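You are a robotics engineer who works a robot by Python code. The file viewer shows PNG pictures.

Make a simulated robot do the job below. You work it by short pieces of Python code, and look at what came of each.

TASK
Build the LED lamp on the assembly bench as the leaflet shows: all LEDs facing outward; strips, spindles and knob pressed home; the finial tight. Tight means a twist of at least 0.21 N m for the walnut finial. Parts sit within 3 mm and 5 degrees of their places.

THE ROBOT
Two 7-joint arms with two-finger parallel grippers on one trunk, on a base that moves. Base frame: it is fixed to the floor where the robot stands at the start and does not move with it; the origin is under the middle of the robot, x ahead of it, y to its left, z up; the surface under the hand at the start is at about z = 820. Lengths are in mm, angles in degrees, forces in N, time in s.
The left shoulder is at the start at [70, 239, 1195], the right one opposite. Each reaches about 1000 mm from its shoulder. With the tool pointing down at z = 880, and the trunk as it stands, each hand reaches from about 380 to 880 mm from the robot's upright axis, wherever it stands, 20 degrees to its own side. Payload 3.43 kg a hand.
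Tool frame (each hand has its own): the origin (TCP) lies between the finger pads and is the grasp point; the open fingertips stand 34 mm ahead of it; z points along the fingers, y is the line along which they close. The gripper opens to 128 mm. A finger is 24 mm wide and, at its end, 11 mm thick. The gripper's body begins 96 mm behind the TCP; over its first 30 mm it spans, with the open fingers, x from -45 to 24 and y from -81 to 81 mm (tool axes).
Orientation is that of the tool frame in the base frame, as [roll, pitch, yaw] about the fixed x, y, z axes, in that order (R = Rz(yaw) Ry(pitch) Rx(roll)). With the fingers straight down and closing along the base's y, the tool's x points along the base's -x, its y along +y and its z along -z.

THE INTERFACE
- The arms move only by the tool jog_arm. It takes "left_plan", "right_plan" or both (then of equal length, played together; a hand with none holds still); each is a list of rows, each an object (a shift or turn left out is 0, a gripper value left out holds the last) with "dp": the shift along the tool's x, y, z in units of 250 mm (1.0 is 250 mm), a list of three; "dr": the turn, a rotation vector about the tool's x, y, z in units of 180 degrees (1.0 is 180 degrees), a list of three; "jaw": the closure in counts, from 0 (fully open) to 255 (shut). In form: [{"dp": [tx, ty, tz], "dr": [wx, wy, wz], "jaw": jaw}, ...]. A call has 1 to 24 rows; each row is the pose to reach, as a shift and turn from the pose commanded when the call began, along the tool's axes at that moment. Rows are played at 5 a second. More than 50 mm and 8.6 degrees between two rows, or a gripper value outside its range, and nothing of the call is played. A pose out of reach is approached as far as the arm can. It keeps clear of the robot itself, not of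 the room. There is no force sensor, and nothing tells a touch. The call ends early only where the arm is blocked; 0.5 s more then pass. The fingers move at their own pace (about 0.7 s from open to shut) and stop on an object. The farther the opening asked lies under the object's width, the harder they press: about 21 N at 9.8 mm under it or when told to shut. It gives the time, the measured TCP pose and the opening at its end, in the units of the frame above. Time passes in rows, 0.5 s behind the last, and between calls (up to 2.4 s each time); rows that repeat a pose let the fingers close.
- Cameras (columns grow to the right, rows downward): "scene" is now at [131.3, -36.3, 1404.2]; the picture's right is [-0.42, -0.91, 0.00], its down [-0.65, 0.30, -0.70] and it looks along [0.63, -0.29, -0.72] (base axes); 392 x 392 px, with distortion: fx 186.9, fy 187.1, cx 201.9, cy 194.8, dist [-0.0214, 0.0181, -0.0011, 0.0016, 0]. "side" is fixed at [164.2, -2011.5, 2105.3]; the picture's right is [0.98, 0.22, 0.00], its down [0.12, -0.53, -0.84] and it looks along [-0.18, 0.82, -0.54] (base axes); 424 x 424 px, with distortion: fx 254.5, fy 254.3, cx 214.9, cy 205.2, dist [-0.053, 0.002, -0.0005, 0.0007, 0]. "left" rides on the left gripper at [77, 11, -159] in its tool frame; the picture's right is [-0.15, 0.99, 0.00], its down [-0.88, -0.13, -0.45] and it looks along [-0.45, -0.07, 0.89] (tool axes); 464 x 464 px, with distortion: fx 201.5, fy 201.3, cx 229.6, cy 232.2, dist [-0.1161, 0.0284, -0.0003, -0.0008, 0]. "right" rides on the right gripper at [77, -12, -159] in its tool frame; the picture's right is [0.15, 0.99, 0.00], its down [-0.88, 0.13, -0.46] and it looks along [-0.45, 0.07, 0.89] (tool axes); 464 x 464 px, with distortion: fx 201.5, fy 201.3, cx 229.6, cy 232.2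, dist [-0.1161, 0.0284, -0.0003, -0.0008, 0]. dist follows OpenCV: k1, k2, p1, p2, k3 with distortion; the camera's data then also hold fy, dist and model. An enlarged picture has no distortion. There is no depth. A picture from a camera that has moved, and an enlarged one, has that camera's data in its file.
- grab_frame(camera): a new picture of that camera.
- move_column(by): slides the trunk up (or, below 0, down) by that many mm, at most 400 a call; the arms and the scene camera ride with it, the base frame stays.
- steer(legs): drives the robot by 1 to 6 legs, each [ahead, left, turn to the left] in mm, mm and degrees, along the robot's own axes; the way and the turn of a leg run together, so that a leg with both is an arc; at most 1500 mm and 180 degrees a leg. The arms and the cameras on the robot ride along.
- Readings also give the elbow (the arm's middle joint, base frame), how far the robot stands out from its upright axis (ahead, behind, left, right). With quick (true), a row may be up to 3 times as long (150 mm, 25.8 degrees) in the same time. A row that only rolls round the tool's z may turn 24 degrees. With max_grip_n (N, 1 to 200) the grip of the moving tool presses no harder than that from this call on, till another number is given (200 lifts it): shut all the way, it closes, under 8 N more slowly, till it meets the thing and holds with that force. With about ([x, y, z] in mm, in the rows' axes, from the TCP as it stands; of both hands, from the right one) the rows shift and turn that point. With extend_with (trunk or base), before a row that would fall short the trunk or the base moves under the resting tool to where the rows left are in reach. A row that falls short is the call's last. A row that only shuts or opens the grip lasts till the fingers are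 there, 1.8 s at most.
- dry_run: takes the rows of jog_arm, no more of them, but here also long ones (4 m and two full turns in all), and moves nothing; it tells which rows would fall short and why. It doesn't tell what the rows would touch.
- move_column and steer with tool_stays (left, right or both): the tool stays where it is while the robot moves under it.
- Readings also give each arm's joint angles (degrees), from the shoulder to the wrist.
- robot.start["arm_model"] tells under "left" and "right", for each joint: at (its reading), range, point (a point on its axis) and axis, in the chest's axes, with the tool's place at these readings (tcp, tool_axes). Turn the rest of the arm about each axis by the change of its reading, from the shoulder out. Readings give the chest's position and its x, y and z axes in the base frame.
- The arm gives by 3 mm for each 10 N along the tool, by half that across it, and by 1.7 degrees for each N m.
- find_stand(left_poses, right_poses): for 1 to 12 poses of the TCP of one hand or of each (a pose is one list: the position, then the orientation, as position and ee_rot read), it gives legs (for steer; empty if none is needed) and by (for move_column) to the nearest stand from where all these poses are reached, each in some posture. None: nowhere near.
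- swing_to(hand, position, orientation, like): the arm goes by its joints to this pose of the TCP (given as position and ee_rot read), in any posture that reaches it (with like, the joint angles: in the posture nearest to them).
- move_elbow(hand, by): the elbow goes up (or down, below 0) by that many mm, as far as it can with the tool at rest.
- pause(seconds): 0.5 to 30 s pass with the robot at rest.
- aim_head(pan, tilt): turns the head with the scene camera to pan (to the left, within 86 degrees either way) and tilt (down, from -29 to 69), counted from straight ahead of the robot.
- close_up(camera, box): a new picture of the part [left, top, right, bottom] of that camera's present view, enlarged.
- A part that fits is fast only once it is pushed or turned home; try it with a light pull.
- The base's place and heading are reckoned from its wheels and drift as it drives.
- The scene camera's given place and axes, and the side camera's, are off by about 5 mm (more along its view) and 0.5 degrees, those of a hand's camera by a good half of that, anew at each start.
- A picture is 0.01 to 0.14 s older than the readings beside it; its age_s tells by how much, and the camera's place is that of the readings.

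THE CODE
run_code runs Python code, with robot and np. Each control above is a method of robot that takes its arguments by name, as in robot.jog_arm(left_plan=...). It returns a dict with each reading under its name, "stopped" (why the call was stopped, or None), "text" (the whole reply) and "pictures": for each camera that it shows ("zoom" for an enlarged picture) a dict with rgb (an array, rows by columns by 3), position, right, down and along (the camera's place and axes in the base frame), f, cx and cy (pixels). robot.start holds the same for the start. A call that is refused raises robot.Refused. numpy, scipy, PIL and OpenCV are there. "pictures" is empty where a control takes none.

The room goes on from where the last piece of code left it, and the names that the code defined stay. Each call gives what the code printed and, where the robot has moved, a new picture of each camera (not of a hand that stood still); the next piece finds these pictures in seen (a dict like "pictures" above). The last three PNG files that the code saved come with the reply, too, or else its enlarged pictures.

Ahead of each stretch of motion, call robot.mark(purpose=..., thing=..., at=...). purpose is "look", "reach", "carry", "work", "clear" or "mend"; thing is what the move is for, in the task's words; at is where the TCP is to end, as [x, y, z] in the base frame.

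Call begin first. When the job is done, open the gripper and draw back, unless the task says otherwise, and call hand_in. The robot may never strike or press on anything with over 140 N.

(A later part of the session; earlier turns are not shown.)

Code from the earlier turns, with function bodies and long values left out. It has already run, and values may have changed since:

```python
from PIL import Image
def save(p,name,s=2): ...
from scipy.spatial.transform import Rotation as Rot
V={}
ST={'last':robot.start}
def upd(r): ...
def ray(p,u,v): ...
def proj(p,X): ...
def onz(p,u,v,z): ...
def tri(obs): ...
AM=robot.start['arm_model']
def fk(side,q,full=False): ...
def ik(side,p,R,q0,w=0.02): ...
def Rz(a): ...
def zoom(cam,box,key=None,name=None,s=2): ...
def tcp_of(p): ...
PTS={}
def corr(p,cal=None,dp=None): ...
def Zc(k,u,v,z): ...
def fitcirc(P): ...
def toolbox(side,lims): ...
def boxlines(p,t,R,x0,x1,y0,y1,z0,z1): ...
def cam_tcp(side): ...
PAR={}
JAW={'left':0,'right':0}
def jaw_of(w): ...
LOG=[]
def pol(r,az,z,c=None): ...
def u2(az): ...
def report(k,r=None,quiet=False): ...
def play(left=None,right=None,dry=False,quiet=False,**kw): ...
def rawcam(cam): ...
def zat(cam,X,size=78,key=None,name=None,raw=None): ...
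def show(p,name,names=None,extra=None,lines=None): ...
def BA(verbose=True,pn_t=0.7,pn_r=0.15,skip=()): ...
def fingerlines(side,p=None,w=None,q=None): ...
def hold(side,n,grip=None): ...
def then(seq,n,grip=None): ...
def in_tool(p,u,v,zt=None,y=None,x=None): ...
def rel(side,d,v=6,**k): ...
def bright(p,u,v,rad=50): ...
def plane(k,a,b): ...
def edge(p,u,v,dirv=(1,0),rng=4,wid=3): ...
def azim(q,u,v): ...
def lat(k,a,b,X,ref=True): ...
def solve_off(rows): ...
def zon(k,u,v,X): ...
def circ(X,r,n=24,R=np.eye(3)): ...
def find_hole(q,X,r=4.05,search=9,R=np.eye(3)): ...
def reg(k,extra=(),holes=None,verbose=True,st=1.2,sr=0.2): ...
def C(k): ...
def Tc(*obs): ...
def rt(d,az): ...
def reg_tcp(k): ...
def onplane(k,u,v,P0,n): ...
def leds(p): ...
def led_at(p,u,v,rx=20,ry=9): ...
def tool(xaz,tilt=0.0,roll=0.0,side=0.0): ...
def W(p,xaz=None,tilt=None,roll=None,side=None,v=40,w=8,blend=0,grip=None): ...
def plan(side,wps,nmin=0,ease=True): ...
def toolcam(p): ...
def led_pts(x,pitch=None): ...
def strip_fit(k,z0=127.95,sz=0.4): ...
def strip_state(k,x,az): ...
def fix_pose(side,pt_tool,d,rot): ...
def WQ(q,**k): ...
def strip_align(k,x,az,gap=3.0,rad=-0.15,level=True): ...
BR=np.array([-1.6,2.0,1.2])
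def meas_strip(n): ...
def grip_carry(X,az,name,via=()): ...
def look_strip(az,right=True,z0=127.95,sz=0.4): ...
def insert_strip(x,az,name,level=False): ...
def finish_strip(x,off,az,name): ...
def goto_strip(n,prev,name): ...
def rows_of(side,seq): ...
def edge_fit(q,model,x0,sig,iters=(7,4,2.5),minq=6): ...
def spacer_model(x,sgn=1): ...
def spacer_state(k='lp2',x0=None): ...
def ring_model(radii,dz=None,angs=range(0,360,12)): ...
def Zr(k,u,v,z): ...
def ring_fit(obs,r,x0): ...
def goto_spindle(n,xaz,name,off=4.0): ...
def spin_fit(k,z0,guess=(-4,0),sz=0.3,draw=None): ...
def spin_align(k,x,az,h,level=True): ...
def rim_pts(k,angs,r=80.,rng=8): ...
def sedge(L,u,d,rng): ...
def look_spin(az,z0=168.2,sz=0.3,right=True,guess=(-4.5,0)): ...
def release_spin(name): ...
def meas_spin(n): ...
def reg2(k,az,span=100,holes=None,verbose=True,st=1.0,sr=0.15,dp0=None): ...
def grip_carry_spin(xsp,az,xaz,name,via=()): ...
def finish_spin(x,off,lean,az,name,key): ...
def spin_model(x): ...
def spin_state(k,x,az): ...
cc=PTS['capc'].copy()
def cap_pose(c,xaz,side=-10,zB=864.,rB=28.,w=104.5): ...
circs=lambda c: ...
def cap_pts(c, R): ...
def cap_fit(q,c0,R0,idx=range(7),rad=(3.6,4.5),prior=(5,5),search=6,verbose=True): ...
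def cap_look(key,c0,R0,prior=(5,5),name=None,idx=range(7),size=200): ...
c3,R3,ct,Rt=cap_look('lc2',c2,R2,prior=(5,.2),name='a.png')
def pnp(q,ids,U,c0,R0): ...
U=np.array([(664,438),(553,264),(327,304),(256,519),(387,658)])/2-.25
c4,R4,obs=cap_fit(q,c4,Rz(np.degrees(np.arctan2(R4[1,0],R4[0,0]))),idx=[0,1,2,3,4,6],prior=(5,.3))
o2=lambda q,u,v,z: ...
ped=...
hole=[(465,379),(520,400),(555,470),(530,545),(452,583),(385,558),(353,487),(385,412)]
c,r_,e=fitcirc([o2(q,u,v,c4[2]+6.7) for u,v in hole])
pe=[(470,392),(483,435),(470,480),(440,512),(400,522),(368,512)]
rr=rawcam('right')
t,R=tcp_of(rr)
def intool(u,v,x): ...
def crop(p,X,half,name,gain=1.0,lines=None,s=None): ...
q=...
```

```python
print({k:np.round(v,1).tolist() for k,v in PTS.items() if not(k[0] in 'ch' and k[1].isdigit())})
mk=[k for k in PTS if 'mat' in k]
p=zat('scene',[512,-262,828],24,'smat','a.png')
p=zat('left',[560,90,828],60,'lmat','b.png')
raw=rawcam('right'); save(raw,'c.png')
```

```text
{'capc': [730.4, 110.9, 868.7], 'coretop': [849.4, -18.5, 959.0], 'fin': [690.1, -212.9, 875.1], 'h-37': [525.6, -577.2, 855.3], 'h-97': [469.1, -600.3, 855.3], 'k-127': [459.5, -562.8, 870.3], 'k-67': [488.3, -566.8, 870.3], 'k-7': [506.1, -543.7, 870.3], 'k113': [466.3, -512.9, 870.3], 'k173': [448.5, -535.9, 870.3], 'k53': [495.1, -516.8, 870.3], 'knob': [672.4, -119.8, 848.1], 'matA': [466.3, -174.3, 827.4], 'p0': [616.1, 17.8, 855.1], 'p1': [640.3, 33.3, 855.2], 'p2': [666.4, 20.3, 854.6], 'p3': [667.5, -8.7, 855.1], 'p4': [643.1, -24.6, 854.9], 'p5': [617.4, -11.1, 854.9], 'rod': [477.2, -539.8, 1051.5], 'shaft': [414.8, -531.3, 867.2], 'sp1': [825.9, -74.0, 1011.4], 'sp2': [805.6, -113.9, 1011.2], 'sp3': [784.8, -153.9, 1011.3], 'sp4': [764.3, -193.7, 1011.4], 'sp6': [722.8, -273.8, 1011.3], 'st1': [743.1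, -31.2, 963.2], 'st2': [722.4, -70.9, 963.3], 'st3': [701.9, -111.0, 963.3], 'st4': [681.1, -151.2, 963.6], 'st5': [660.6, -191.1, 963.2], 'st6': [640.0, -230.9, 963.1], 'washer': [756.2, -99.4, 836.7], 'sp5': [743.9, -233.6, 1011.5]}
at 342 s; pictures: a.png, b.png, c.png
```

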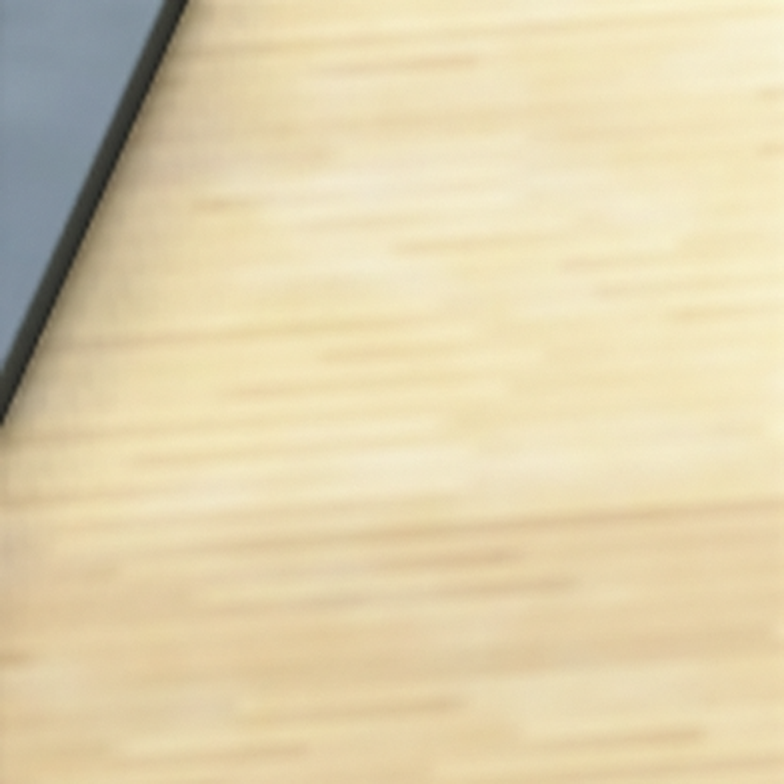

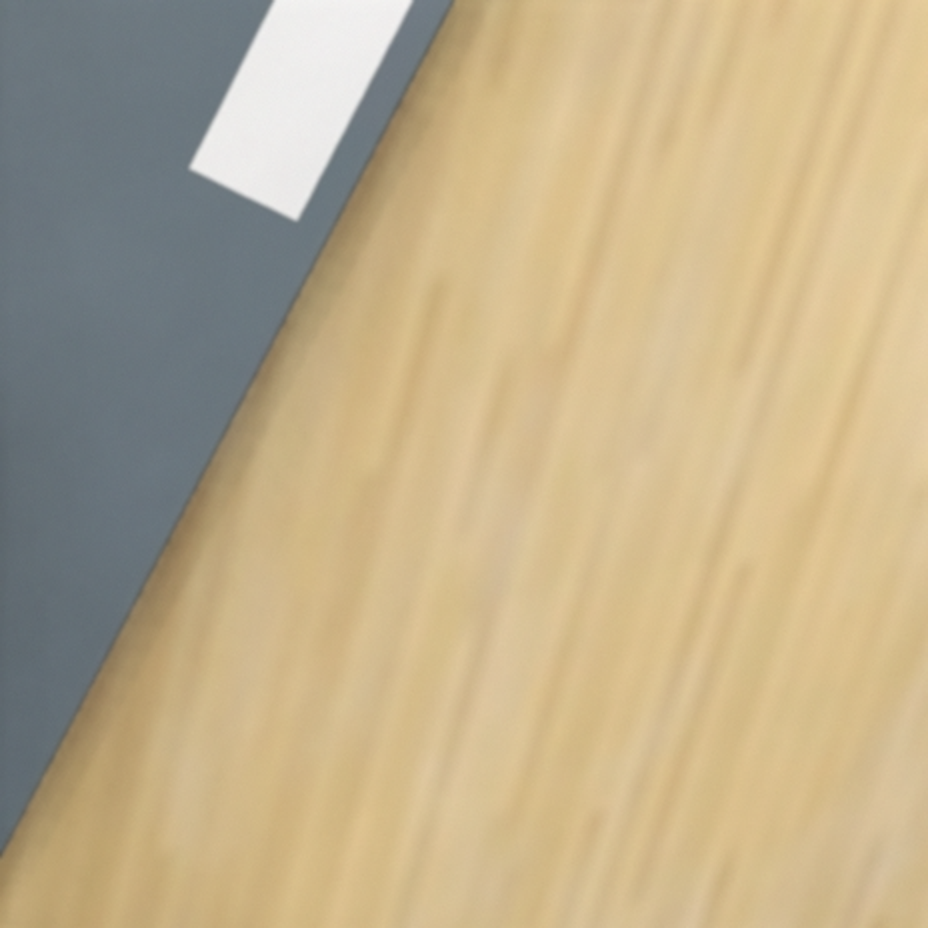

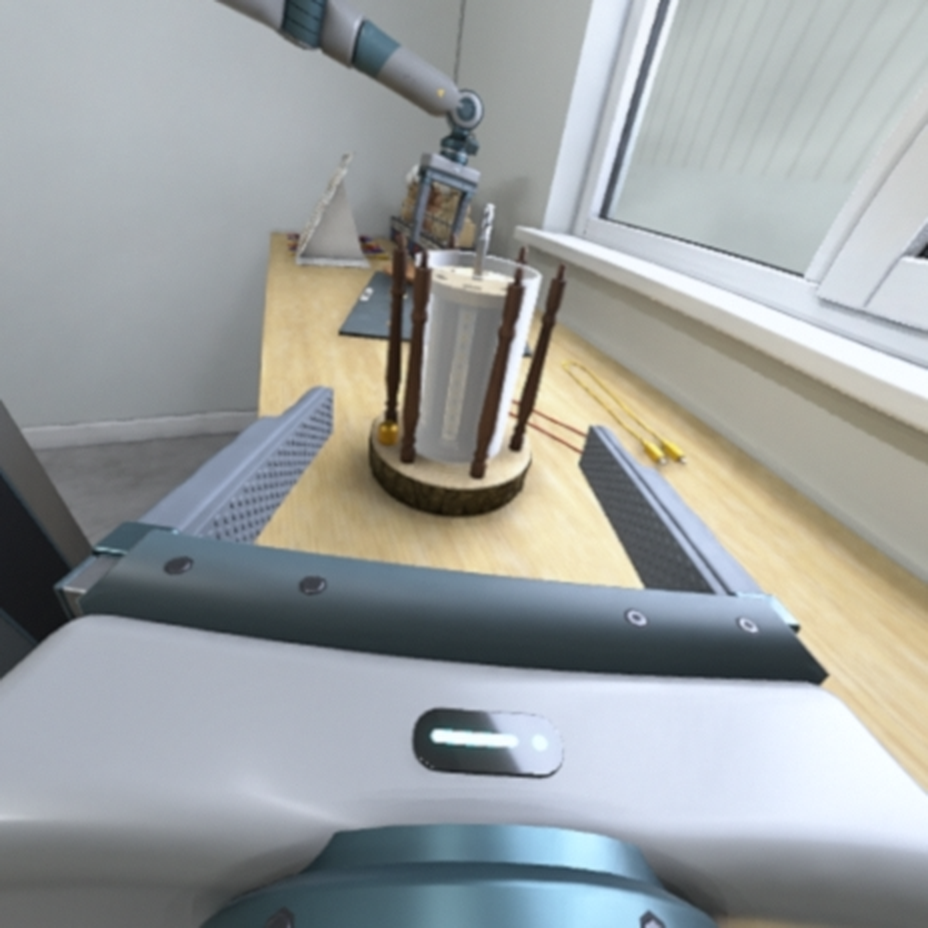

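```python
p=zat('right',[463,-172,828],20,'rmat','a.png')
pp=zat('scene',[463,-172,828],20,'smat','b.png')
# flat pinch orientation: fingers point along azimuth a (travel direction), pitched down th, camera side = +1: camera to the left of travel
def pinchR(a,th,camleft):
    z=np.r_[np.cos(np.radians(th))*u2(a)[:2],-np.sin(np.radians(th))]; x=u2(a+90)*(1 if camleft else -1); y=np.cross(z,x); return np.c_[x,y,z]
print(np.round(tool(0,-81,90),2),np.round(pinchR(0,9,True),2),np.round(pinchR(180,9,True),2))
stand=(-10.3,-252.,-24.9,1274.5)
rng_=np.random.default_rng(0); lo,hi=np.array(AM['left']['range']).T
def sols(p,R,zc=1274.5,n=25):
    x,y,h,_=stand; Rb=Rz(h); o=np.array([x+4,y,zc]); pc=Rb.T@(p-o); Rc=Rb.T@R; out=[]
    for i in range(n):
        q,e=ik('left',pc,Rc,lo+(hi-lo)*(0.1+0.8*rng_.random(7)))
        if e<1:
            P=fk('left',q,True)[2]@Rb.T+o; out.append((q,P[3],P[5],np.minimum(q-lo,hi-q).min()))
    return out
q0=np.array(ST['last']['left_joint angles']); P=fk('left',q0,True)[2]@Rz(-24.9).T+[-6.3,-252,1274.5]; print(P)
for camleft in(True,False):
    a=153.3-180; R=pinchR(a,9,camleft); p=np.r_[c4[:2],0]-88*u2(a)+[0,0,875]
    print('CAP camleft',camleft)
    for s in sorted(sols(p,R),key=lambda s:-s[1][2])[::3]: print(np.round(s[0]),np.round(s[1]),np.round(s[2]),round(s[3]))
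```

```text
[[ 0.   -0.16  0.99]
 [-1.   -0.    0.  ]
 [ 0.   -0.99 -0.16]] [[ 0.    0.16  0.99]
 [ 1.   -0.    0.  ]
 [ 0.    0.99 -0.16]] [[-0.   -0.16 -0.99]
 [-1.    0.    0.  ]
 [ 0.    0.99 -0.16]]
[[ 122.23 -130.19 1274.9 ]
 [ 154.31  -61.08 1274.8 ]
 [ 247.03   27.57 1283.42]
 [ 484.65  213.3  1291.01]
 [ 592.62  202.41 1261.21]
 [ 791.21  118.58 1184.01]
 [ 782.94  118.04 1129.63]]
CAP camleft True
[  54.   88. -127.   99.   94.   64. -101.] [ 353.  318. 1235.] [430. 252. 912.] 20
[   5.   88.  -77.   99.   93.   63. -101.] [ 345.  322. 1232.] [430. 252. 912.] 45
[ 143.  145. -147.   99.  -47.   23.   -0.] [100. 251. 984.] [430. 252. 912.] 0
[-28.  25.  42.  99. -71.  36.  15.] [ 98. 189. 930.] [430. 252. 912.] 38
[ -13.   13.   58.   99.   90.  -59. -160.] [140.  83. 870.] [430. 252. 912.] 12
[   5.    6.   77.   99. -106.   83.   17.] [228. -13. 854.] [430. 252. 912.] 29
CAP camleft False
[  54.   88. -127.   99.  -86.  -64. -101.] [ 353.  318. 1235.] [430. 252. 912.] 20
[  46.   88. -119.   99.  -86.  -64. -101.] [ 352.  319. 1234.] [430. 252. 912.] 28
[ 24.  88. -97.  99.  93.  63.  79.] [ 348.  320. 1233.] [430. 252. 912.] 45
[ 156.   92.  133.   99.  -88.  -61. -101.] [ 339.  324. 1229.] [430. 252. 912.] 14
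[-53.  61.  13.  99.  61.  28.  90.] [ 186.  342. 1129.] [430. 252. 912.] 13
[-42.  42.  27.  99. -15.  17. 153.] [ 114.  287. 1026.] [430. 252. 912.] 19
[-16.  15.  55.  99.  92. -55.  20.] [130. 101. 878.] [430. 252. 912.] 38
[ 10.   5.  81.  99.  71. -88.  15.] [253. -31. 858.] [430. 252. 912.] 27
at 342 s; pictures: a.png, b.png
```

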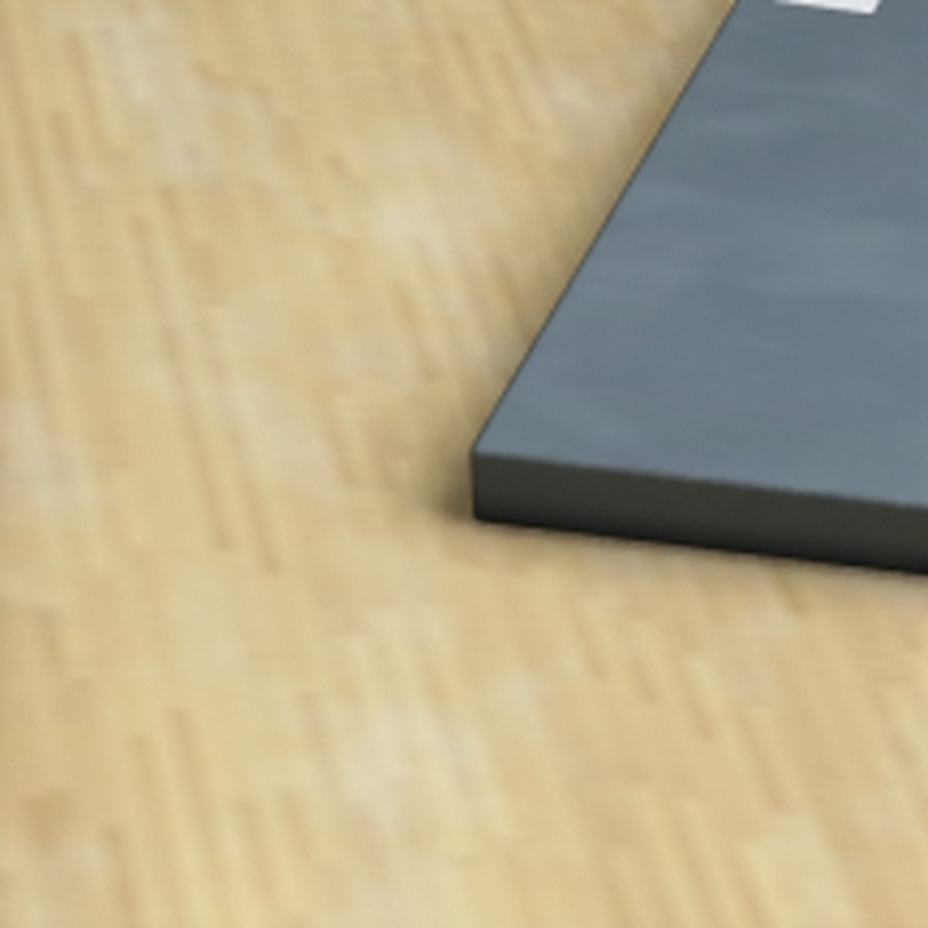

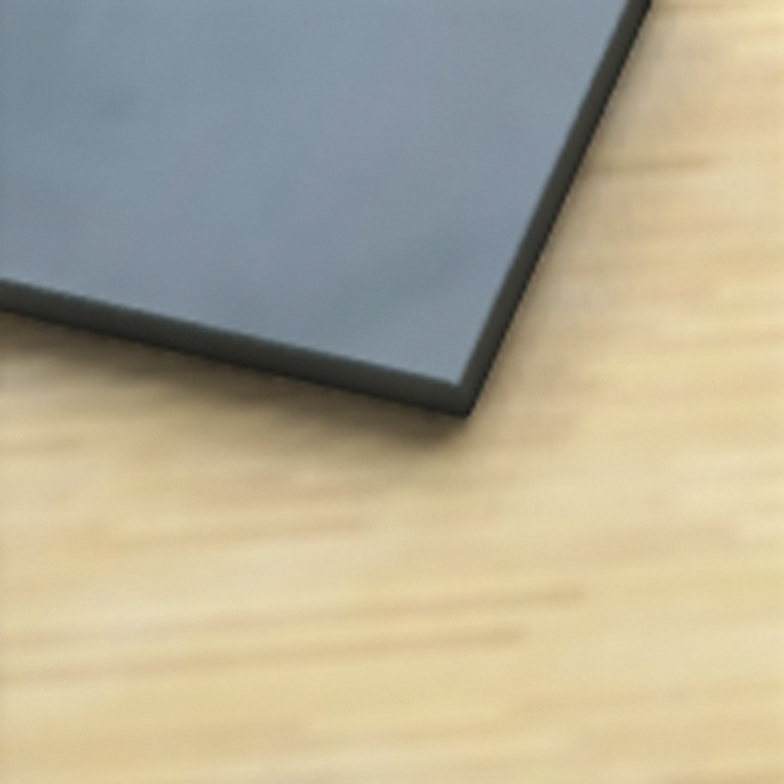

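```python
def vheight(k,top,bot,ztop):
    q=corr(V[k]); X=o2(q,*top,ztop); o,d=ray(q,bot[0]/2-.25,bot[1]/2-.25); s=np.linalg.norm(X[:2]-o[:2])/np.linalg.norm(d[:2]); return X,ztop-(o+s*d)[2]
print(vheight('rmat',(472,451),(477,520),830.5),vheight('smat',(460,386),(468,417),830.5))
print(tri([(corr(V['rmat']),472/2-.25,451/2-.25),(corr(V['smat']),460/2-.25,386/2-.25)]))
raw=rawcam('right'); p=zoom('right',[130,65,210,145],'rleaf','a.png')
p=zoom('scene',[0,200,90,290],'sleaf','b.png')
def simpath(seq,side='left',q=None,zc=1274.5,every=3):
    q=np.array(ST['last'][side+'_joint angles']) if q is None else q; Rb=Rz(-24.9); o=np.array([-6.3,-252,zc]); lo,hi=np.array(AM[side]['range']).T
    for i,(pq,j) in enumerate(seq):
        q,e=ik(side,Rb.T@(pq[:3]-o),Rb.T@tool(*pq[3:]),q,w=0.3); P=fk(side,q,True)[2]@Rb.T+o
        if i%every==0 or i==len(seq)-1: print(i,np.round(pq),np.round(q),'e',round(e,1),'elbow',np.round(P[3]),'wrist',np.round(P[5]))
    return q
GA=183.3-30
def pinch_pose(c,ga,th,r,zc): return np.r_[c[:2],zc]+r*u2(ga)
seq=plan('left',[W([700,125,1010],258,0,0,25,v=30,w=8,blend=1.5),W(pinch_pose(c4,GA,9,140,900),GA+90,0,0,81,v=30,w=8,blend=1),W(pinch_pose(c4,GA,9,88,876))])
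qq=simpath(seq)
P0=PAR['left'].copy(); PAR['left']=seq[-1][0].copy()
seq2=plan('left',[W(pinch_pose(c4,GA,9,88,960),side=90,v=30,blend=1),W([600,-50,1090],GA+80,blend=2),W(pol(88,112.26,1090),202.26,blend=1),W(pol(88,112.26,1016))]); PAR['left']=P0
qq=simpath(seq2,q=qq)
```

```text
(array([ 461.43, -178.12,  830.5 ]), np.float64(7.999953732786935)) (array([ 460.1 , -181.81,  830.5 ]), np.float64(7.71491181176134))
(array([ 460.01, -182.01,  831.73]), [0.5, 0.5])
0 [758. 109. 950. 272.   0.   0.  -7.] [ 101.   68. -123.   71.  -75.   77.  -64.] e 0.0 elbow [ 484.  214. 1292.] wrist [ 788.  110. 1184.]
3 [724. 119. 985. 264.   0.   0.  12.] [ 109.   85. -120.   98.  -96.   69.  -57.] e 0.0 elbow [ 393.  297. 1280.] wrist [ 676.  124. 1216.]
6 [684. 132. 993. 256.   0.   0.  33.] [ 110.  103. -120.  115. -115.   54.  -59.] e 0.0 elbow [ 279.  348. 1235.] wrist [ 559.  163. 1191.]
9 [641. 150. 950. 250.   0.   0.  55.] [ 115.  120. -134.  119. -134.   24.  -64.] e 0.0 elbow [ 163.  356. 1170.] wrist [ 459.  216. 1084.]
12 [600. 167. 907. 244.   0.   0.  77.] [ 121.  132. -147.  107. -164.  -13.  -50.] e 5.3 elbow [  92.  330. 1109.] wrist [391. 268. 964.]
15 [638. 147. 876. 243.   0.   0.  81.] [ 122.  130. -147.  107. -164.  -11.  -49.] e 55.8 elbow [ 112.  334. 1111.] wrist [413. 266. 974.]
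0 [638. 147. 883. 243.   0.   0.  82.] [ 123.  130. -147.  107. -164.  -12.  -49.] e 51.5 elbow [ 110.  332. 1107.] wrist [413. 265. 973.]
3 [636. 137. 961. 243.   0.   0.  89.] [ 129.  134. -147.  108. -164.  -16.  -52.] e 8.9 elbow [ 106.  314. 1071.] wrist [423. 247. 973.]
6 [ 619.   46. 1027.  238.    0.    0.   90.] [ 131.  134. -147.  123. -164.   -4.  -52.] e 0.5 elbow [ 113.  312. 1065.] wrist [ 418.  171. 1027.]
9 [ 596.  -53. 1079.  233.    0.    0.   90.] [ 150.  147. -147.  137. -116.   26. -105.] e 0.1 elbow [124. 227. 958.] wrist [ 408.   90. 1080.]
12 [ 557. -161. 1090.  225.    0.    0.   90.] [ 156.  147. -147.  144. -110.   40. -105.] e 55.4 elbow [154. 212. 943.] wrist [ 397.   61. 1123.]
15 [ 515. -271. 1090.  216.    0.    0.   90.] [ 162.  147. -147.  144.  -95.   50. -113.] e 132.6 elbow [184. 199. 934.] wrist [ 410.   55. 1140.]
18 [ 473. -381. 1090.  208.    0.    0.   90.] [ 166.  147. -147.  144.  -85.   58. -117.] e 221.9 elbow [208. 187. 928.] wrist [ 419.   51. 1155.]
21 [ 444. -458. 1055.  202.    0.    0.   90.] [ 164.  147. -147.  144.  -79.   61. -122.] e 296.9 elbow [197. 193. 931.] wrist [ 415.   53. 1148.]
23 [ 444. -458. 1016.  202.    0.    0.   90.] [ 160.  147. -147.  144.  -80.   60. -125.] e 306.9 elbow [174. 203. 937.] wrist [ 406.   57. 1134.]
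at 342 s; pictures: a.png, b.png
```

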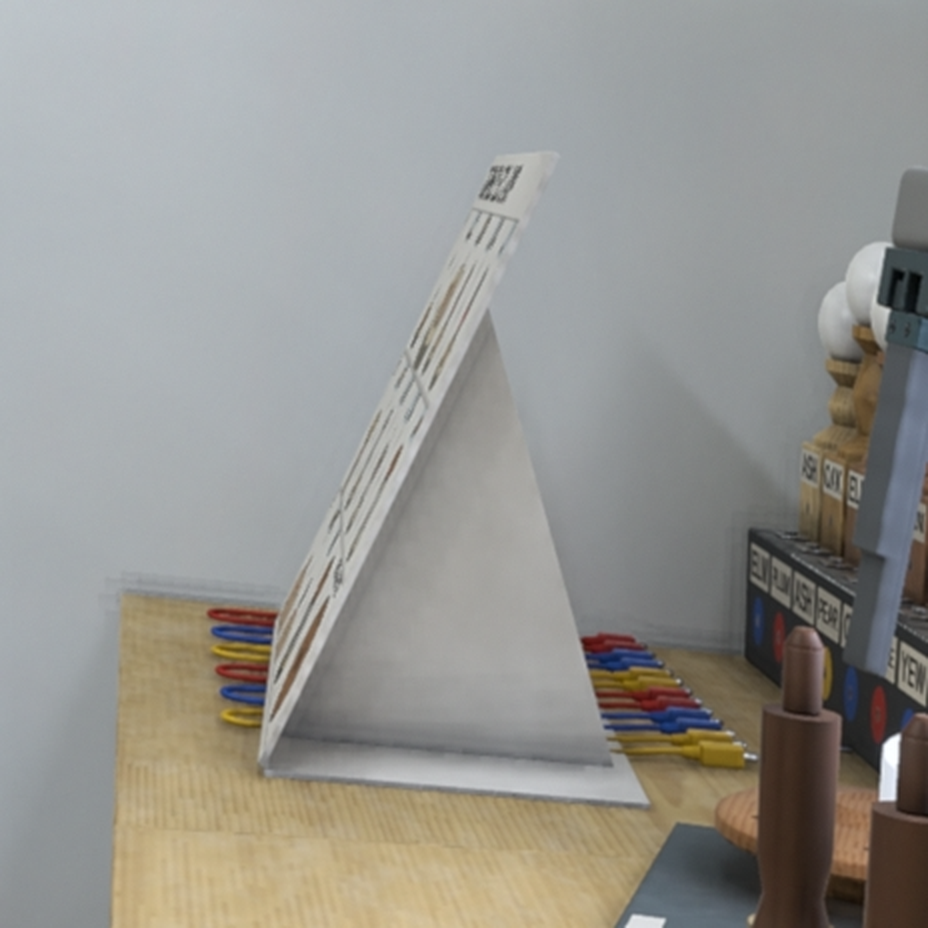

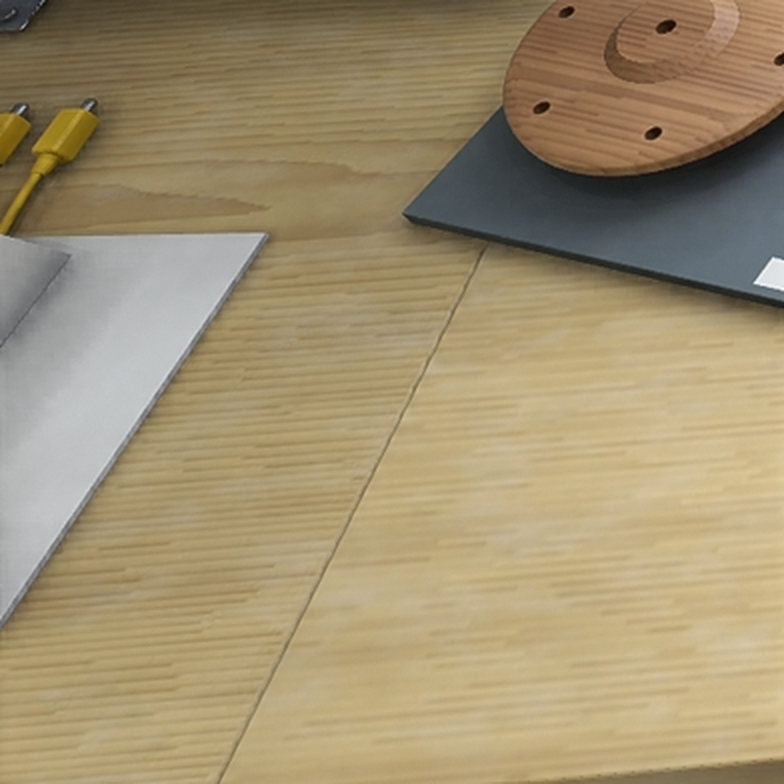

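```python
q=corr(V['rleaf']); qs=corr(V['sleaf'])
A=o2(qs,268,234,825); B=o2(qs,0,622,825); print('leaflet base',A,B, 'right cam',o2(q,648,803,825),o2(q,265,772,825))
print('mat corner',o2(qs,403,213,830.5),o2(qs,783,298,830.5),'bench edge',o2(qs,783,757,823),o2(qs,600,778,823))
n=np.cross(A-B,[0,0,1]); 
for uv in[(556,153),(262,760)]:
    o,d=ray(q,uv[0]/2,uv[1]/2); print(o+d*((A-o)@n)/(d@n))
for laz in(52.26,112.26,172.26):
  for camleft in(False,):
    R=pinchR(laz-180,0,camleft); p=pol(88,laz,1016)
    print('LAMP',laz,'camleft',camleft)
    for s in sorted(sols(p,R),key=lambda s:-s[1][2])[::3]: print(np.round(s[0]),np.round(s[1]),np.round(s[2]),round(s[3]))
play(left=seq,dry=True); play(left=seq+seq2,dry=True)
```

```text
leaflet base [668.83 293.44 825.  ] [494.12 330.14 825.  ] right cam [672.54 306.75 825.  ] [485.03 340.31 825.  ]
mat corner [662.83 231.09 830.5 ] [575.07  49.71 830.5 ] bench edge [372.72  21.35 823.  ] [380.27  86.73 823.  ]
[ 628.59  301.89 1088.96]
[483.16 332.44 831.84]
LAMP 52.26 camleft False
[  87.   30. -131.   82. -148.  -62.  -48.] [ 582.  -46. 1237.] [ 676. -284. 1016.] 16
[  77.   35. -111.   82.   13.   58.  145.] [ 571.   -9. 1182.] [ 676. -284. 1016.] 27
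[ 44.  31. -52.  82. 139. -66.   4.] [ 492.    1. 1016.] [ 676. -284. 1016.] 25
[  33.   17.  -22.   82.  -65.   84. -163.] [428. -64. 944.] [ 676. -284. 1016.] 9
[  31.   11.  -14.   82.  -72.   91. -160.] [409. -94. 930.] [ 676. -284. 1016.] 12
[  30.    8.   -8.   82.  -76.   95. -159.] [ 398. -114.  925.] [ 676. -284. 1016.] 13
[ 30.   7.  -7.  82. 102. -96.  22.] [ 394. -121.  923.] [ 676. -284. 1016.] 19
LAMP 112.26 camleft False
[  76.   32. -129.  133.  -51.  -73. -156.] [ 568.  -24. 1165.] [ 355. -240. 1016.] 11
[  75.   33. -128.  133.  -51.  -72. -157.] [ 566.  -18. 1159.] [ 355. -240. 1016.] 11
[ 27.  39. -69. 133. 147.  38. -20.] [415.  89. 968.] [ 354. -240. 1016.] 11
[  8.  28. -43. 133.  -3. -30. 118.] [300.  70. 892.] [ 355. -240. 1016.] 11
[ -3.  14. -26. 133.  27. -35.  79.] [200.  13. 854.] [ 355. -240. 1016.] 11
[  -4.   11.  -24.  133. -150.   36. -106.] [185.   1. 851.] [ 355. -240. 1016.] 11
[ -9.  -3. -12. 133.  44. -48.  51.] [110. -77. 848.] [ 354. -240. 1016.] 11
LAMP 172.26 camleft False
[ 17.  -8. -74. 108. -78. -98. 150.] [ 239. -199.  877.] [ 156. -496. 1016.] 15
[ 16.  -8. -73. 108. -79. -96. 150.] [ 227. -197.  874.] [ 156. -496. 1016.] 15
[  0. -15. -60. 108.  90.  76. -32.] [ 114. -195.  868.] [ 156. -496. 1016.] 8
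[  9. -11. -67. 108. -83. -88. 148.] [ 182. -194.  867.] [ 156. -496. 1016.] 12
[  4. -13. -62. 108. -87. -80. 148.] [ 139. -193.  866.] [ 156. -496. 1016.] 10
[  5. -13. -64. 108. -86. -82. 148.] [ 149. -193.  866.] [ 156. -496. 1016.] 10
16 rows; every row is in reach
40 rows; left hand would fall short: row 18, 19, 20, 21, 22, 23 (row 18: joint 4 at its end (1 is at the shoulder); short by 60.0 mm and 4.0 degrees; another posture of the arm reaches the last pose; with extend_with the robot looks for a place from which the rows are in reach)
at 342 s; pictures: scene, side
```

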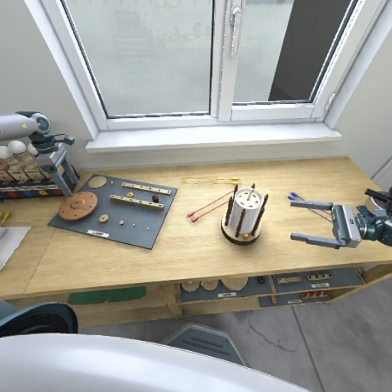

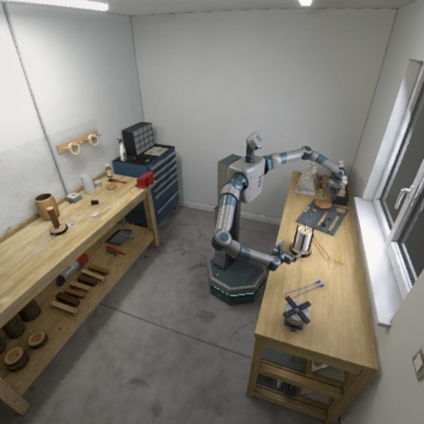

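```python
def dryw(wps,side='left'):
    seq=[]; q=PAR[side].copy()
    for k in wps:
        q=q.copy()
        if k['p'] is not None: q[:3]=k['p']
        for i in range(4):
            if k['a'][i] is not None: q[3+i]=k['a'][i]
        seq.append((q,JAW[side]))
    r=robot.dry_run(**{side+'_plan':rows_of(side,seq)}); print(r['text']); return r
GA=156.3
pre=[W([700,120,1000],260,0,0,25),W(pinch_pose(c4,GA,9,135,890),GA+90,0,0,81),W(pinch_pose(c4,GA,9,88,876)),W(pinch_pose(c4,GA,9,88,960),side=90)]
for laz,mid in((115.26,[W([640,20,1060],205),W([600,-200,1085],180),W([520,-380,1085],190)]),(55.26,[W([660,20,1060],205),W([640,-200,1085],170)])):
    print(laz); dryw(pre+mid+[W(pol(88,laz,1085),laz+90),W(pol(88,laz,1010)),W(pol(150,laz,1010))])
r=dryw(pre); print({k:v for k,v in r.items() if k not in('pictures','text')})
```

```text
115.26
every row is in reach
55.26
every row is in reach
every row is in reach
{'stopped': None, 'every row is in reach': ''}
at 342 s; pictures: scene, side
```

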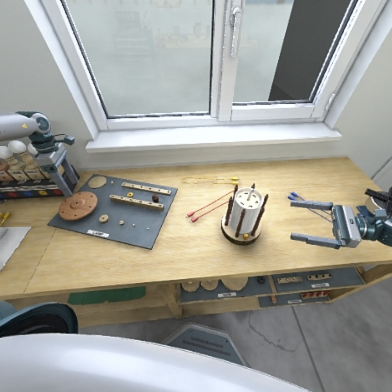

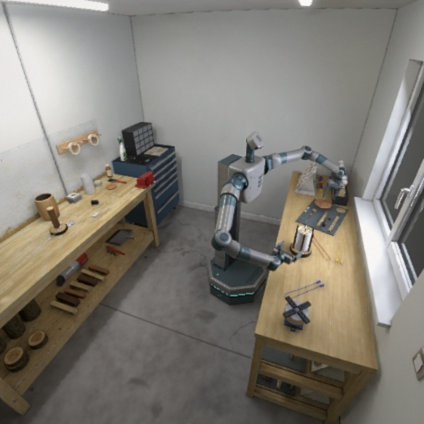

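```python
Rb=Rz(-24.9); ob=np.array([-6.3,-252,1274.5])
def family(p,R,n=150):
    S=sols(p,R,n=n); S=[s for s in S if s[0][1]<90.5 and s[0][5]<0]
    S.sort(key=lambda s:s[0][2]); last=None
    for s in S:
        if last is None or abs(s[0][2]-last)>6: print(np.round(s[0]),np.round(s[1]),round(s[3])); last=s[0][2]
family(pinch_pose(c4,GA,9,88,876),tool(GA+90,0,0,81))
print('hover'); family(pinch_pose(c4,GA,9,130,890),tool(GA+90,0,0,81))
print([ (np.round(l[1][:4]).tolist(),l[6]) for l in LOG[-200::12] if l[0]=='left'])
```

```text
[  54.   88. -127.  101.  -81.  -65. -105.] [ 354.  317. 1234.] 20
[  47.   88. -120.  101.  -82.  -65. -105.] [ 352.  318. 1234.] 27
[  40.   88. -112.  101.  -82.  -65. -105.] [ 351.  319. 1233.] 35
[  30.   88. -103.  101.  -82.  -64. -105.] [ 349.  320. 1232.] 43
[  19.   88.  -91.  101.  -82.  -64. -105.] [ 347.  321. 1232.] 43
[  10.   88.  -82.  101.  -82.  -64. -105.] [ 345.  321. 1231.] 43
[   3.   88.  -75.  101.  -82.  -63. -105.] [ 344.  322. 1231.] 43
[  -6.   88.  -66.  101.  -83.  -63. -105.] [ 343.  323. 1230.] 43
[ -15.   88.  -56.  101.  -83.  -63. -105.] [ 341.  323. 1229.] 43
[ -24.   88.  -47.  101.  -83.  -62. -105.] [ 338.  325. 1228.] 42
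[ -35.   87.  -35.  101.  -84.  -61. -105.] [ 334.  326. 1227.] 31
[ -43.   86.  -26.  101.  -84.  -60. -105.] [ 328.  329. 1224.] 23
[ -49.   52.   19.  101. -129.  -18.  -86.] [ 143.  323. 1082.] 17
[-40.  37.  30. 101. 144. -15. -10.] [  97.  264. 1000.] 20
[-33.  29.  37. 101. 115. -24.  13.] [ 88. 217. 954.] 33
[-25.  20.  46. 101.  99. -38.  22.] [ 95. 153. 907.] 41
[-16.  13.  55. 101.  90. -51.  23.] [119.  92. 875.] 36
[  0.   5.  72. 101.  76. -74.  20.] [196.  -6. 851.] 28
[  7.   3.  79. 101.  71. -83.  17.] [233. -37. 853.] 26
[ 14.   2.  86. 101.  66. -90.  14.] [271. -61. 861.] 25
[  22.    2.   94.  101.   60. -100.   10.] [321. -84. 879.] 15
hover
[ -60.   54.   22.  105. -121.  -24.  -92.] [ 126.  341. 1127.] 6
[-46.  34.  35. 105. 144. -17.  -9.] [  58.  267. 1014.] 20
[-37.  25.  42. 105. 114. -28.  15.] [ 51. 210. 958.] 29
[-30.  19.  49. 105. 102. -39.  21.] [ 59. 162. 920.] 36
[-24.  14.  55. 105.  95. -49.  23.] [ 77. 117. 891.] 37
[-11.   7.  68. 105.  85. -67.  23.] [129.  42. 858.] 30
[ -0.   4.  78. 105.  78. -81.  21.] [187. -10. 849.] 27
[  7.   3.  85. 105.  73. -89.  19.] [227. -36. 852.] 26
[ 13.   3.  91. 105.  68. -96.  16.] [266. -56. 860.] 19
[ 152.   88.  128.  105.  -83.  -71. -104.] [ 347.  323. 1256.] 18
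[([668.0, -117.0, 1062.0, 159.0], [90.1, 65.0, -89.7, 107.8, -89.9, 90.2, -133.3]), ([479.0, -541.0, 1192.0, 152.0], [102.0, 8.9, -84.6, 91.1, -77.8, 96.7, -99.6]), ([443.0, -537.0, 999.0, 172.0], [90.9, 8.2, -98.1, 99.7, -90.8, 82.1, -71.0]), ([456.0, -571.0, 1000.0, 232.0], [95.2, 3.5, -103.9, 91.7, -85.8, 76.6, -15.5]), ([716.0, -69.0, 1008.0, 153.0], [94.4, 66.1, -102.4, 97.5, -89.3, 81.5, -151.0]), ([502.0, -512.0, 991.0, 412.0], [108.8, 7.2, -123.7, 96.8, -72.3, 57.4, 156.5]), ([480.0, -541.0, 1014.0, 150.0], [100.3, 7.4, -109.1, 94.9, -81.1, 71.6, -100.7]), ([742.0, -233.0, 1056.0, 142.0], [103.3, 45.1, -110.6, 86.6, -79.9, 79.5, -153.8]), ([419.0, -567.0, 1020.0, 202.0], [113.6, -4.0, -122.2, 96.6, -66.3, 56.4, -46.4]), ([531.0, -580.0, 1035.0, 322.0], [111.3, -1.6, -125.5, 80.0, -59.2, 61.3, 54.2]), ([761.0, 110.0, 918.0, 273.0], [94.3, 67.4, -120.0, 67.5, -74.0, 74.9, -65.8])]
at 342 s; pictures: none, as the robot has not moved
```

```python
GA=155.3
robot.mark(purpose="reach", thing="cap", at=pinch_pose(c4,GA,9,88,876).tolist())
seq=plan('left',[W([715,118,995],262,0,0,18,v=30,w=7,blend=1.5),W([625,150,965],GA+92,0,0,66,v=30,w=7,blend=1.5,grip=52),W(pinch_pose(c4,GA,9,135,888)-BR,GA+90,0,0,81,v=18,w=5)])
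print(len(seq)); r=play(left=seq,dry=True)
assert 'every row is in reach' in r['text']
r=play(left=seq)
print(r['left_elbow'],r['chest position'])
zat('left',c4+[0,0,-8],130,'lp1','a.png'); zat('scene',c4+60*u2(GA),90,'sp1_','b.png'); zat('right',c4+130*u2(GA),70,'rp1','c.png')
```

```text
19
19 rows; left hand would fall short: row 17, 18, 19 (row 17: joint 3, 5 at its end (1 is at the shoulder); short by 10.0 mm and 2.0 degrees; another posture of the arm reaches the last pose; with extend_with the robot looks for a place from which the rows are in reach)
Traceback (most recent call last):
  File "code121", line 5, in <module>
    assert 'every row is in reach' in r['text']
           ^^^^^^^^^^^^^^^^^^^^^^^^^^^^^^^^^^^^
AssertionError
at 342 s; pictures: scene, side
```

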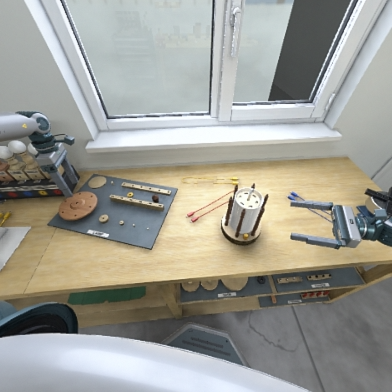

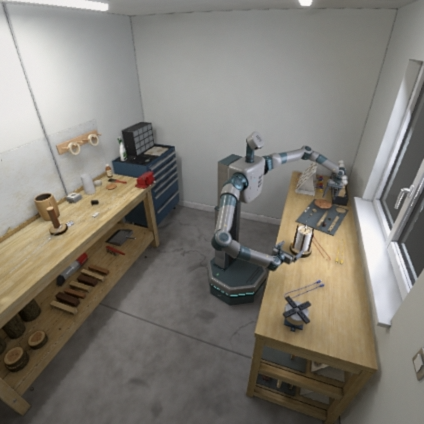

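```python
qc=np.array(ST['last']['left_joint angles'])
def solve_near(p,R,q0):
    q,e=ik('left',Rb.T@(p-ob),Rb.T@R,np.array(q0,float),w=0.3); return q,e
def showlin(qa,qb,n=8):
    for s in np.linspace(0,1,n+1):
        t,R,P,A=fk('left',qa+s*(qb-qa),True); t=Rb@t+ob; R=Rb@R; P=P@Rb.T+ob
        pts=np.array([t+R@np.array(v) for v in[(0,55,34),(0,-55,34),(0,70,-96),(0,-70,-96),(100,11,-172)]])
        print(round(s,2),'tcp',np.round(t),'z',np.round(R[:,2],2),'x',np.round(R[:,0],2),'elbow',np.round(P[3]),'wrist',np.round(P[5]),'minz',round(pts[:,2].min()),'maxy',round(pts[:,1].max()))
hv=pinch_pose(c4,GA,9,140,940); Rh=tool(GA+90,0,0,81)
for q0 in[(-30,22,46,105,99,-38,22),(-30,22,46,105,-81,38,-158),(-55,60,15,105,-110,-30,-95),(0,88,-70,105,-82,-64,-105)]:
    q,e=solve_near(hv,Rh,q0); print('TARGET',np.round(q),round(e,2)); showlin(qc,q)
```

```text
TARGET [-35.  22.  52. 111. 102. -38.  29.] 0.01
0.0 tcp [756. 116. 951.] z [-0.15 -0.01 -0.99] x [ 0.06 -1.    0.  ] elbow [ 485.  213. 1291.] wrist [ 791.  119. 1184.] minz 909 maxy 121
0.12 tcp [ 755. -125.  956.] z [-0.14 -0.56 -0.82] x [ 0.28 -0.81  0.51] elbow [ 511.  176. 1244.] wrist [ 789.    7. 1149.] minz 913 maxy -60
0.25 tcp [ 734. -295. 1024.] z [-0.12 -0.92 -0.36] x [ 0.65 -0.35  0.67] elbow [ 518.  146. 1177.] wrist [ 764.  -77. 1110.] minz 976 maxy -173
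0.38 tcp [ 747. -354. 1102.] z [ 0.08 -0.99  0.12] x [0.96 0.11 0.26] elbow [ 500.  127. 1101.] wrist [ 729. -121. 1074.] minz 1024 maxy -172
0.5 tcp [ 794. -313. 1124.] z [ 0.43 -0.83  0.36] x [ 0.86  0.25 -0.45] elbow [ 453.  121. 1025.] wrist [ 693. -117. 1040.] minz 1026 maxy -140
0.62 tcp [ 827. -211. 1071.] z [ 0.74 -0.61  0.29] x [ 0.36 -0.01 -0.93] elbow [379. 128. 961.] wrist [ 653.  -66. 1003.] minz 930 maxy -96
0.75 tcp [803. -83. 984.] z [ 0.88 -0.46  0.07] x [-0.16 -0.45 -0.88] elbow [282. 146. 920.] wrist [595.  27. 967.] minz 879 maxy 15
0.88 tcp [717.  48. 926.] z [ 0.91 -0.41 -0.1 ] x [-0.41 -0.79 -0.45] elbow [168. 170. 912.] wrist [503. 145. 949.] minz 874 maxy 119
1.0 tcp [590. 166. 940.] z [ 0.9  -0.41 -0.16] x [-0.42 -0.91 -0.  ] elbow [ 49. 192. 944.] wrist [378. 264. 977.] minz 880 maxy 211
TARGET [ -35.   22.   52.  111.  -78.   38. -151.] 0.01
0.0 tcp [756. 116. 951.] z [-0.15 -0.01 -0.99] x [ 0.06 -1.    0.  ] elbow [ 485.  213. 1291.] wrist [ 791.  119. 1184.] minz 909 maxy 121
0.12 tcp [759. -39. 919.] z [-0.13 -0.19 -0.97] x [-0.31 -0.92  0.23] elbow [ 511.  176. 1244.] wrist [ 789.    7. 1149.] minz 883 maxy 3
0.25 tcp [ 727. -179.  900.] z [-0.16 -0.43 -0.89] x [-0.56 -0.7   0.44] elbow [ 518.  146. 1177.] wrist [ 764.  -77. 1110.] minz 862 maxy -97
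0.38 tcp [ 687. -279.  904.] z [-0.18 -0.67 -0.72] x [-0.7  -0.43  0.57] elbow [ 500.  127. 1101.] wrist [ 729. -121. 1074.] minz 858 maxy -173
0.5 tcp [ 666. -322.  925.] z [-0.12 -0.87 -0.49] x [-0.77 -0.23  0.6 ] elbow [ 453.  121. 1025.] wrist [ 693. -117. 1040.] minz 874 maxy -191
0.62 tcp [ 670. -293.  941.] z [ 0.07 -0.96 -0.26] x [-0.82 -0.21  0.54] elbow [379. 128. 961.] wrist [ 653.  -66. 1003.] minz 889 maxy -147
0.75 tcp [ 681. -191.  938.] z [ 0.37 -0.92 -0.12] x [-0.81 -0.38  0.44] elbow [282. 146. 920.] wrist [595.  27. 967.] minz 885 maxy -71
0.88 tcp [663. -27. 925.] z [ 0.68 -0.73 -0.1 ] x [-0.68 -0.67  0.29] elbow [168. 170. 912.] wrist [503. 145. 949.] minz 868 maxy 51
1.0 tcp [590. 166. 940.] z [ 0.9  -0.41 -0.16] x [-0.42 -0.91 -0.  ] elbow [ 49. 192. 944.] wrist [378. 264. 977.] minz 880 maxy 211
TARGET [ -66.   51.   34.  111. -131.  -18.  -80.] 0.19
0.0 tcp [756. 116. 951.] z [-0.15 -0.01 -0.99] x [ 0.06 -1.    0.  ] elbow [ 485.  213. 1291.] wrist [ 791.  119. 1184.] minz 909 maxy 121
0.12 tcp [761.  29. 868.] z [-0.04 -0.11 -0.99] x [-0.13 -0.99  0.11] elbow [ 494.  199. 1231.] wrist [ 771.   54. 1103.] minz 833 maxy 48
0.25 tcp [744. -52. 800.] z [ 0.06 -0.28 -0.96] x [-0.27 -0.93  0.25] elbow [ 481.  195. 1165.] wrist [ 730.   13. 1027.] minz 761 maxy -8
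0.38 tcp [ 716. -107.  757.] z [ 0.16 -0.45 -0.88] x [-0.34 -0.86  0.38] elbow [ 446.  204. 1103.] wrist [677.   0. 964.] minz 711 maxy -47
0.5 tcp [ 692. -122.  740.] z [ 0.31 -0.58 -0.75] x [-0.37 -0.8   0.46] elbow [ 389.  224. 1055.] wrist [618.  15. 918.] minz 689 maxy -56
0.62 tcp [674. -88. 747.] z [ 0.5  -0.62 -0.61] x [-0.38 -0.79  0.48] elbow [ 317.  252. 1030.] wrist [556.  57. 891.] minz 692 maxy -28
0.75 tcp [655. -11. 779.] z [ 0.69 -0.56 -0.46] x [-0.39 -0.82  0.41] elbow [ 236.  286. 1035.] wrist [493. 121. 889.] minz 720 maxy 50
0.88 tcp [627.  86. 843.] z [ 0.83 -0.46 -0.31] x [-0.39 -0.88  0.25] elbow [ 158.  318. 1073.] wrist [431. 194. 916.] minz 782 maxy 136
1.0 tcp [590. 166. 940.] z [ 0.9  -0.41 -0.16] x [-0.42 -0.91 -0.  ] elbow [  95.  344. 1144.] wrist [378. 264. 977.] minz 880 maxy 210
TARGET [  -4.   99.  -77.  111.  -84.  -72. -103.] 0.01
0.0 tcp [756. 116. 951.] z [-0.15 -0.01 -0.99] x [ 0.06 -1.    0.  ] elbow [ 485.  213. 1291.] wrist [ 791.  119. 1184.] minz 909 maxy 121
0.12 tcp [748. 105. 863.] z [-0.   -0.12 -0.99] x [-0.03 -0.99  0.12] elbow [ 466.  234. 1253.] wrist [ 749.  133. 1098.] minz 830 maxy 119
0.25 tcp [731. 102. 803.] z [ 0.15 -0.22 -0.96] x [-0.11 -0.97  0.21] elbow [ 440.  256. 1228.] wrist [ 696.  154. 1031.] minz 761 maxy 128
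0.38 tcp [710. 107. 771.] z [ 0.31 -0.3  -0.9 ] x [-0.19 -0.95  0.25] elbow [ 411.  278. 1216.] wrist [636. 178. 983.] minz 721 maxy 142
0.5 tcp [687. 119. 765.] z [ 0.48 -0.36 -0.8 ] x [-0.26 -0.93  0.26] elbow [ 383.  298. 1217.] wrist [574. 203. 955.] minz 708 maxy 159
0.62 tcp [664. 134. 784.] z [ 0.63 -0.39 -0.67] x [-0.33 -0.92  0.22] elbow [ 360.  314. 1231.] wrist [515. 226. 943.] minz 723 maxy 177
0.75 tcp [640. 149. 823.] z [ 0.75 -0.4  -0.52] x [-0.38 -0.91  0.16] elbow [ 344.  324. 1253.] wrist [462. 244. 946.] minz 759 maxy 193
0.88 tcp [615. 161. 877.] z [ 0.84 -0.41 -0.34] x [-0.41 -0.91  0.08] elbow [ 338.  327. 1280.] wrist [416. 257. 958.] minz 814 maxy 205
1.0 tcp [590. 166. 940.] z [ 0.9  -0.41 -0.16] x [-0.42 -0.91 -0.  ] elbow [ 343.  323. 1308.] wrist [378. 264. 977.] minz 880 maxy 211
at 342 s; pictures: none, as the robot has not moved
```

```python
lo,hi=np.array(AM['left']['range']).T
def jac(q):
    t,R,P,A=fk('left',q,True); return np.r_[np.cross(A,t-P).T,A.T*300]*np.pi/180
def swivel(q,dz):
    q=q.copy(); t0,R0,P,A=fk('left',q,True); z0=P[3][2]; prev=None
    for it in range(600):
        n=np.linalg.svd(jac(q))[2][-1]; P=fk('left',q,True)[2]; g=fk('left',q+0.1*n,True)[2][3][2]-P[3][2]
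        if prev is None: n=n*np.sign(g)*np.sign(dz)
        else: n=n*np.sign(n@prev)
        prev=n; q=q+n
        t,R=fk('left',q); q=q+np.linalg.pinv(jac(q))@np.r_[t0-t,Rot.from_matrix(R0@R.T).as_rotvec()*300]
        if (fk('left',q,True)[2][3][2]-z0)/dz>=1 or (q<lo+2).any() or (q>hi-2).any(): break
    return q
def track(q,seq,show=4):
    q=q.copy(); worst=1e3; mx=0
    for i,(pq,j) in enumerate(seq):
        p=Rb.T@(pq[:3]-ob); R1=Rb.T@tool(*pq[3:]); qa=q.copy()
        for it in range(25):
            t,R=fk('left',q); e=np.r_[p-t,Rot.from_matrix(R1@R.T).as_rotvec()*300]; e*=min(1,8/max(np.linalg.norm(e),1e-9)); J=jac(q)
            q=np.clip(q+J.T@np.linalg.solve(J@J.T+0.02*np.eye(6),e),lo,hi)
        worst=min(worst,np.minimum(q-lo,hi-q).min()); mx=max(mx,np.abs(q-qa).max()); P=fk('left',q,True)[2]@Rb.T+ob
        if show and (i%show==show-1 or i==len(seq)-1): print('   ',i,np.round(q),'elbow',np.round(P[3]),'e',round(np.linalg.norm(e),1))
    print('   margin',round(worst),'max step',round(mx)); return q
seqA=plan('left',[W([715,118,995],262,0,0,18,v=30,w=7,blend=1.5),W([625,150,965],GA+92,0,0,66,v=30,w=7,blend=1.5,grip=52),W(pinch_pose(c4,GA,9,135,888),GA+90,0,0,81,v=18,w=5),W(pinch_pose(c4,GA,9,88,876),v=15)])
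QE={}
for dz in(-60,-120,-180,-240,-300):
    q=swivel(qc,dz); QE[dz]=q; print(dz,np.round(q),np.round(fk('left',q,True)[2][3]@Rb.T+ob)); track(q,seqA)
```

```text
-60 [ 74.  70. -81.  69. -89.  90. -63.] [ 473.  224. 1231.]
    3 [ 73.  84. -80.  95. -98.  75. -57.] elbow [ 402.  290. 1256.] e 0.0
    7 [  68.  101.  -88.  117. -120.   41.  -47.] elbow [ 293.  345. 1294.] e 0.0
    11 [ 102.  117. -130.  120. -164.   14.  -31.] elbow [ 169.  365. 1218.] e 0.1
    15 [ 122.  133. -147.  110. -164.   -8.  -50.] elbow [  93.  327. 1102.] e 0.4
    19 [ 132.  135. -147.  102. -164.  -15.  -55.] elbow [ 106.  308. 1060.] e 8.0
    21 [ 134.  135. -147.  101. -164.  -14.  -55.] elbow [ 117.  306. 1055.] e 8.0
   margin 0 max step 16
-120 [  51.   66.  -44.   69. -104.  102.  -64.] [ 467.  214. 1170.]
    3 [  39.   81.  -41.   95. -102.   81.  -58.] elbow [ 398.  289. 1222.] e 0.0
    7 [  30.  103.  -58.  117. -123.   32.  -38.] elbow [ 313.  332. 1346.] e 0.0
    11 [  97.  115. -127.  120. -164.   14.  -19.] elbow [ 179.  366. 1236.] e 8.0
    15 [ 122.  133. -147.  110. -164.   -8.  -50.] elbow [  93.  327. 1102.] e 0.4
    19 [ 132.  135. -147.  102. -164.  -15.  -55.] elbow [ 106.  308. 1060.] e 8.0
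    21 [ 134.  135. -147.  101. -164.  -14.  -55.] elbow [ 117.  306. 1055.] e 8.0
   margin 0 max step 25
-180 [  41.   57.  -18.   69. -120.  113.  -69.] [ 467.  186. 1114.]
    3 [  18.   67.   -3.   95. -116.   99.  -64.] elbow [ 396.  260. 1123.] e 0.0
    7 [ -19.   56.   36.  117. -125.   80.  -75.] elbow [ 264.  290. 1053.] e 0.0
    11 [ -31.   35.   49.  120. -117.   53. -104.] elbow [124. 243. 973.] e 0.0
    15 [ -32.   23.   50.  110.  -88.   40. -144.] elbow [ 65. 188. 936.] e 0.0
    19 [ -25.   19.   48.  102.  -80.   42. -159.] elbow [ 89. 150. 906.] e 0.0
    21 [ -24.   20.   47.  100.  -81.   41. -159.] elbow [101. 148. 903.] e 0.0
   margin 3 max step 12
-240 [  41.   57.  -18.   69. -120.  113.  -69.] [ 467.  186. 1114.]
    3 [  18.   67.   -3.   95. -116.   99.  -64.] elbow [ 396.  260. 1123.] e 0.0
    7 [ -19.   56.   36.  117. -125.   80.  -75.] elbow [ 264.  290. 1053.] e 0.0
    11 [ -31.   35.   49.  120. -117.   53. -104.] elbow [124. 243. 973.] e 0.0
    15 [ -32.   23.   50.  110.  -88.   40. -144.] elbow [ 65. 188. 936.] e 0.0
    19 [ -25.   19.   48.  102.  -80.   42. -159.] elbow [ 89. 150. 906.] e 0.0
    21 [ -24.   20.   47.  100.  -81.   41. -159.] elbow [101. 148. 903.] e 0.0
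   margin 3 max step 12
-300 [  41.   57.  -18.   69. -120.  113.  -69.] [ 467.  186. 1114.]
    3 [  18.   67.   -3.   95. -116.   99.  -64.] elbow [ 396.  260. 1123.] e 0.0
    7 [ -19.   56.   36.  117. -125.   80.  -75.] elbow [ 264.  290. 1053.] e 0.0
    11 [ -31.   35.   49.  120. -117.   53. -104.] elbow [124. 243. 973.] e 0.0
    15 [ -32.   23.   50.  110.  -88.   40. -144.] elbow [ 65. 188. 936.] e 0.0
    19 [ -25.   19.   48.  102.  -80.   42. -159.] elbow [ 89. 150. 906.] e 0.0
    21 [ -24.   20.   47.  100.  -81.   41. -159.] elbow [101. 148. 903.] e 0.0
   margin 3 max step 12
at 342 s; pictures: none, as the robot has not moved
```

```python
robot.mark(purpose="reach", thing="cap", at=pinch_pose(c4,GA,9,88,876).tolist())
r=upd(robot.move_elbow(hand='left',by=-172)); print(r['stopped'],r['left_joint angles'],r['left_elbow'],r['left_position'],r['left_ee_rot'],r['chest position'])
seq=plan('left',[W([715,118,995],262,0,0,18,v=30,w=7,blend=1.5),W([625,150,965],GA+92,0,0,66,v=30,w=7,blend=1.5,grip=52),W(pinch_pose(c4,GA,9,135,888)-BR,GA+90,0,0,81,v=18,w=5)])
track(np.array(r['left_joint angles']),seq)
d=play(left=seq,dry=True)
```

```text
None [98.2, 68.8, -118.6, 69.6, -75.6, 79.5, -64.5] [484.4, 210.5, 1284.0] [758.7, 110.5, 947.1] [171.0, 0.1, -86.9] [-5.2, -252.8, 1273.7]
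    3 [ 105.   83. -118.   95.  -94.   70.  -57.] elbow [ 408.  286. 1282.] e 0.0
    7 [ 106.  102. -119.  116. -118.   51.  -54.] elbow [ 282.  348. 1241.] e 0.0
    11 [ 111.  121. -132.  120. -140.   19.  -57.] elbow [ 154.  359. 1182.] e 0.0
    15 [ 121.  131. -147.  111. -148.   -7.  -64.] elbow [ 101.  334. 1114.] e 0.0
    18 [ 125.  134. -147.  104. -153.  -18.  -64.] elbow [  90.  320. 1086.] e 8.0
   margin 0 max step 9
19 rows; left hand would fall short: row 17, 18, 19 (row 17: joint 3, 5 at its end (1 is at the shoulder); short by 9.0 mm and 2.0 degrees; another posture of the arm reaches the last pose; with extend_with the robot looks for a place from which the rows are in reach)
at 345 s; pictures: scene, side
```

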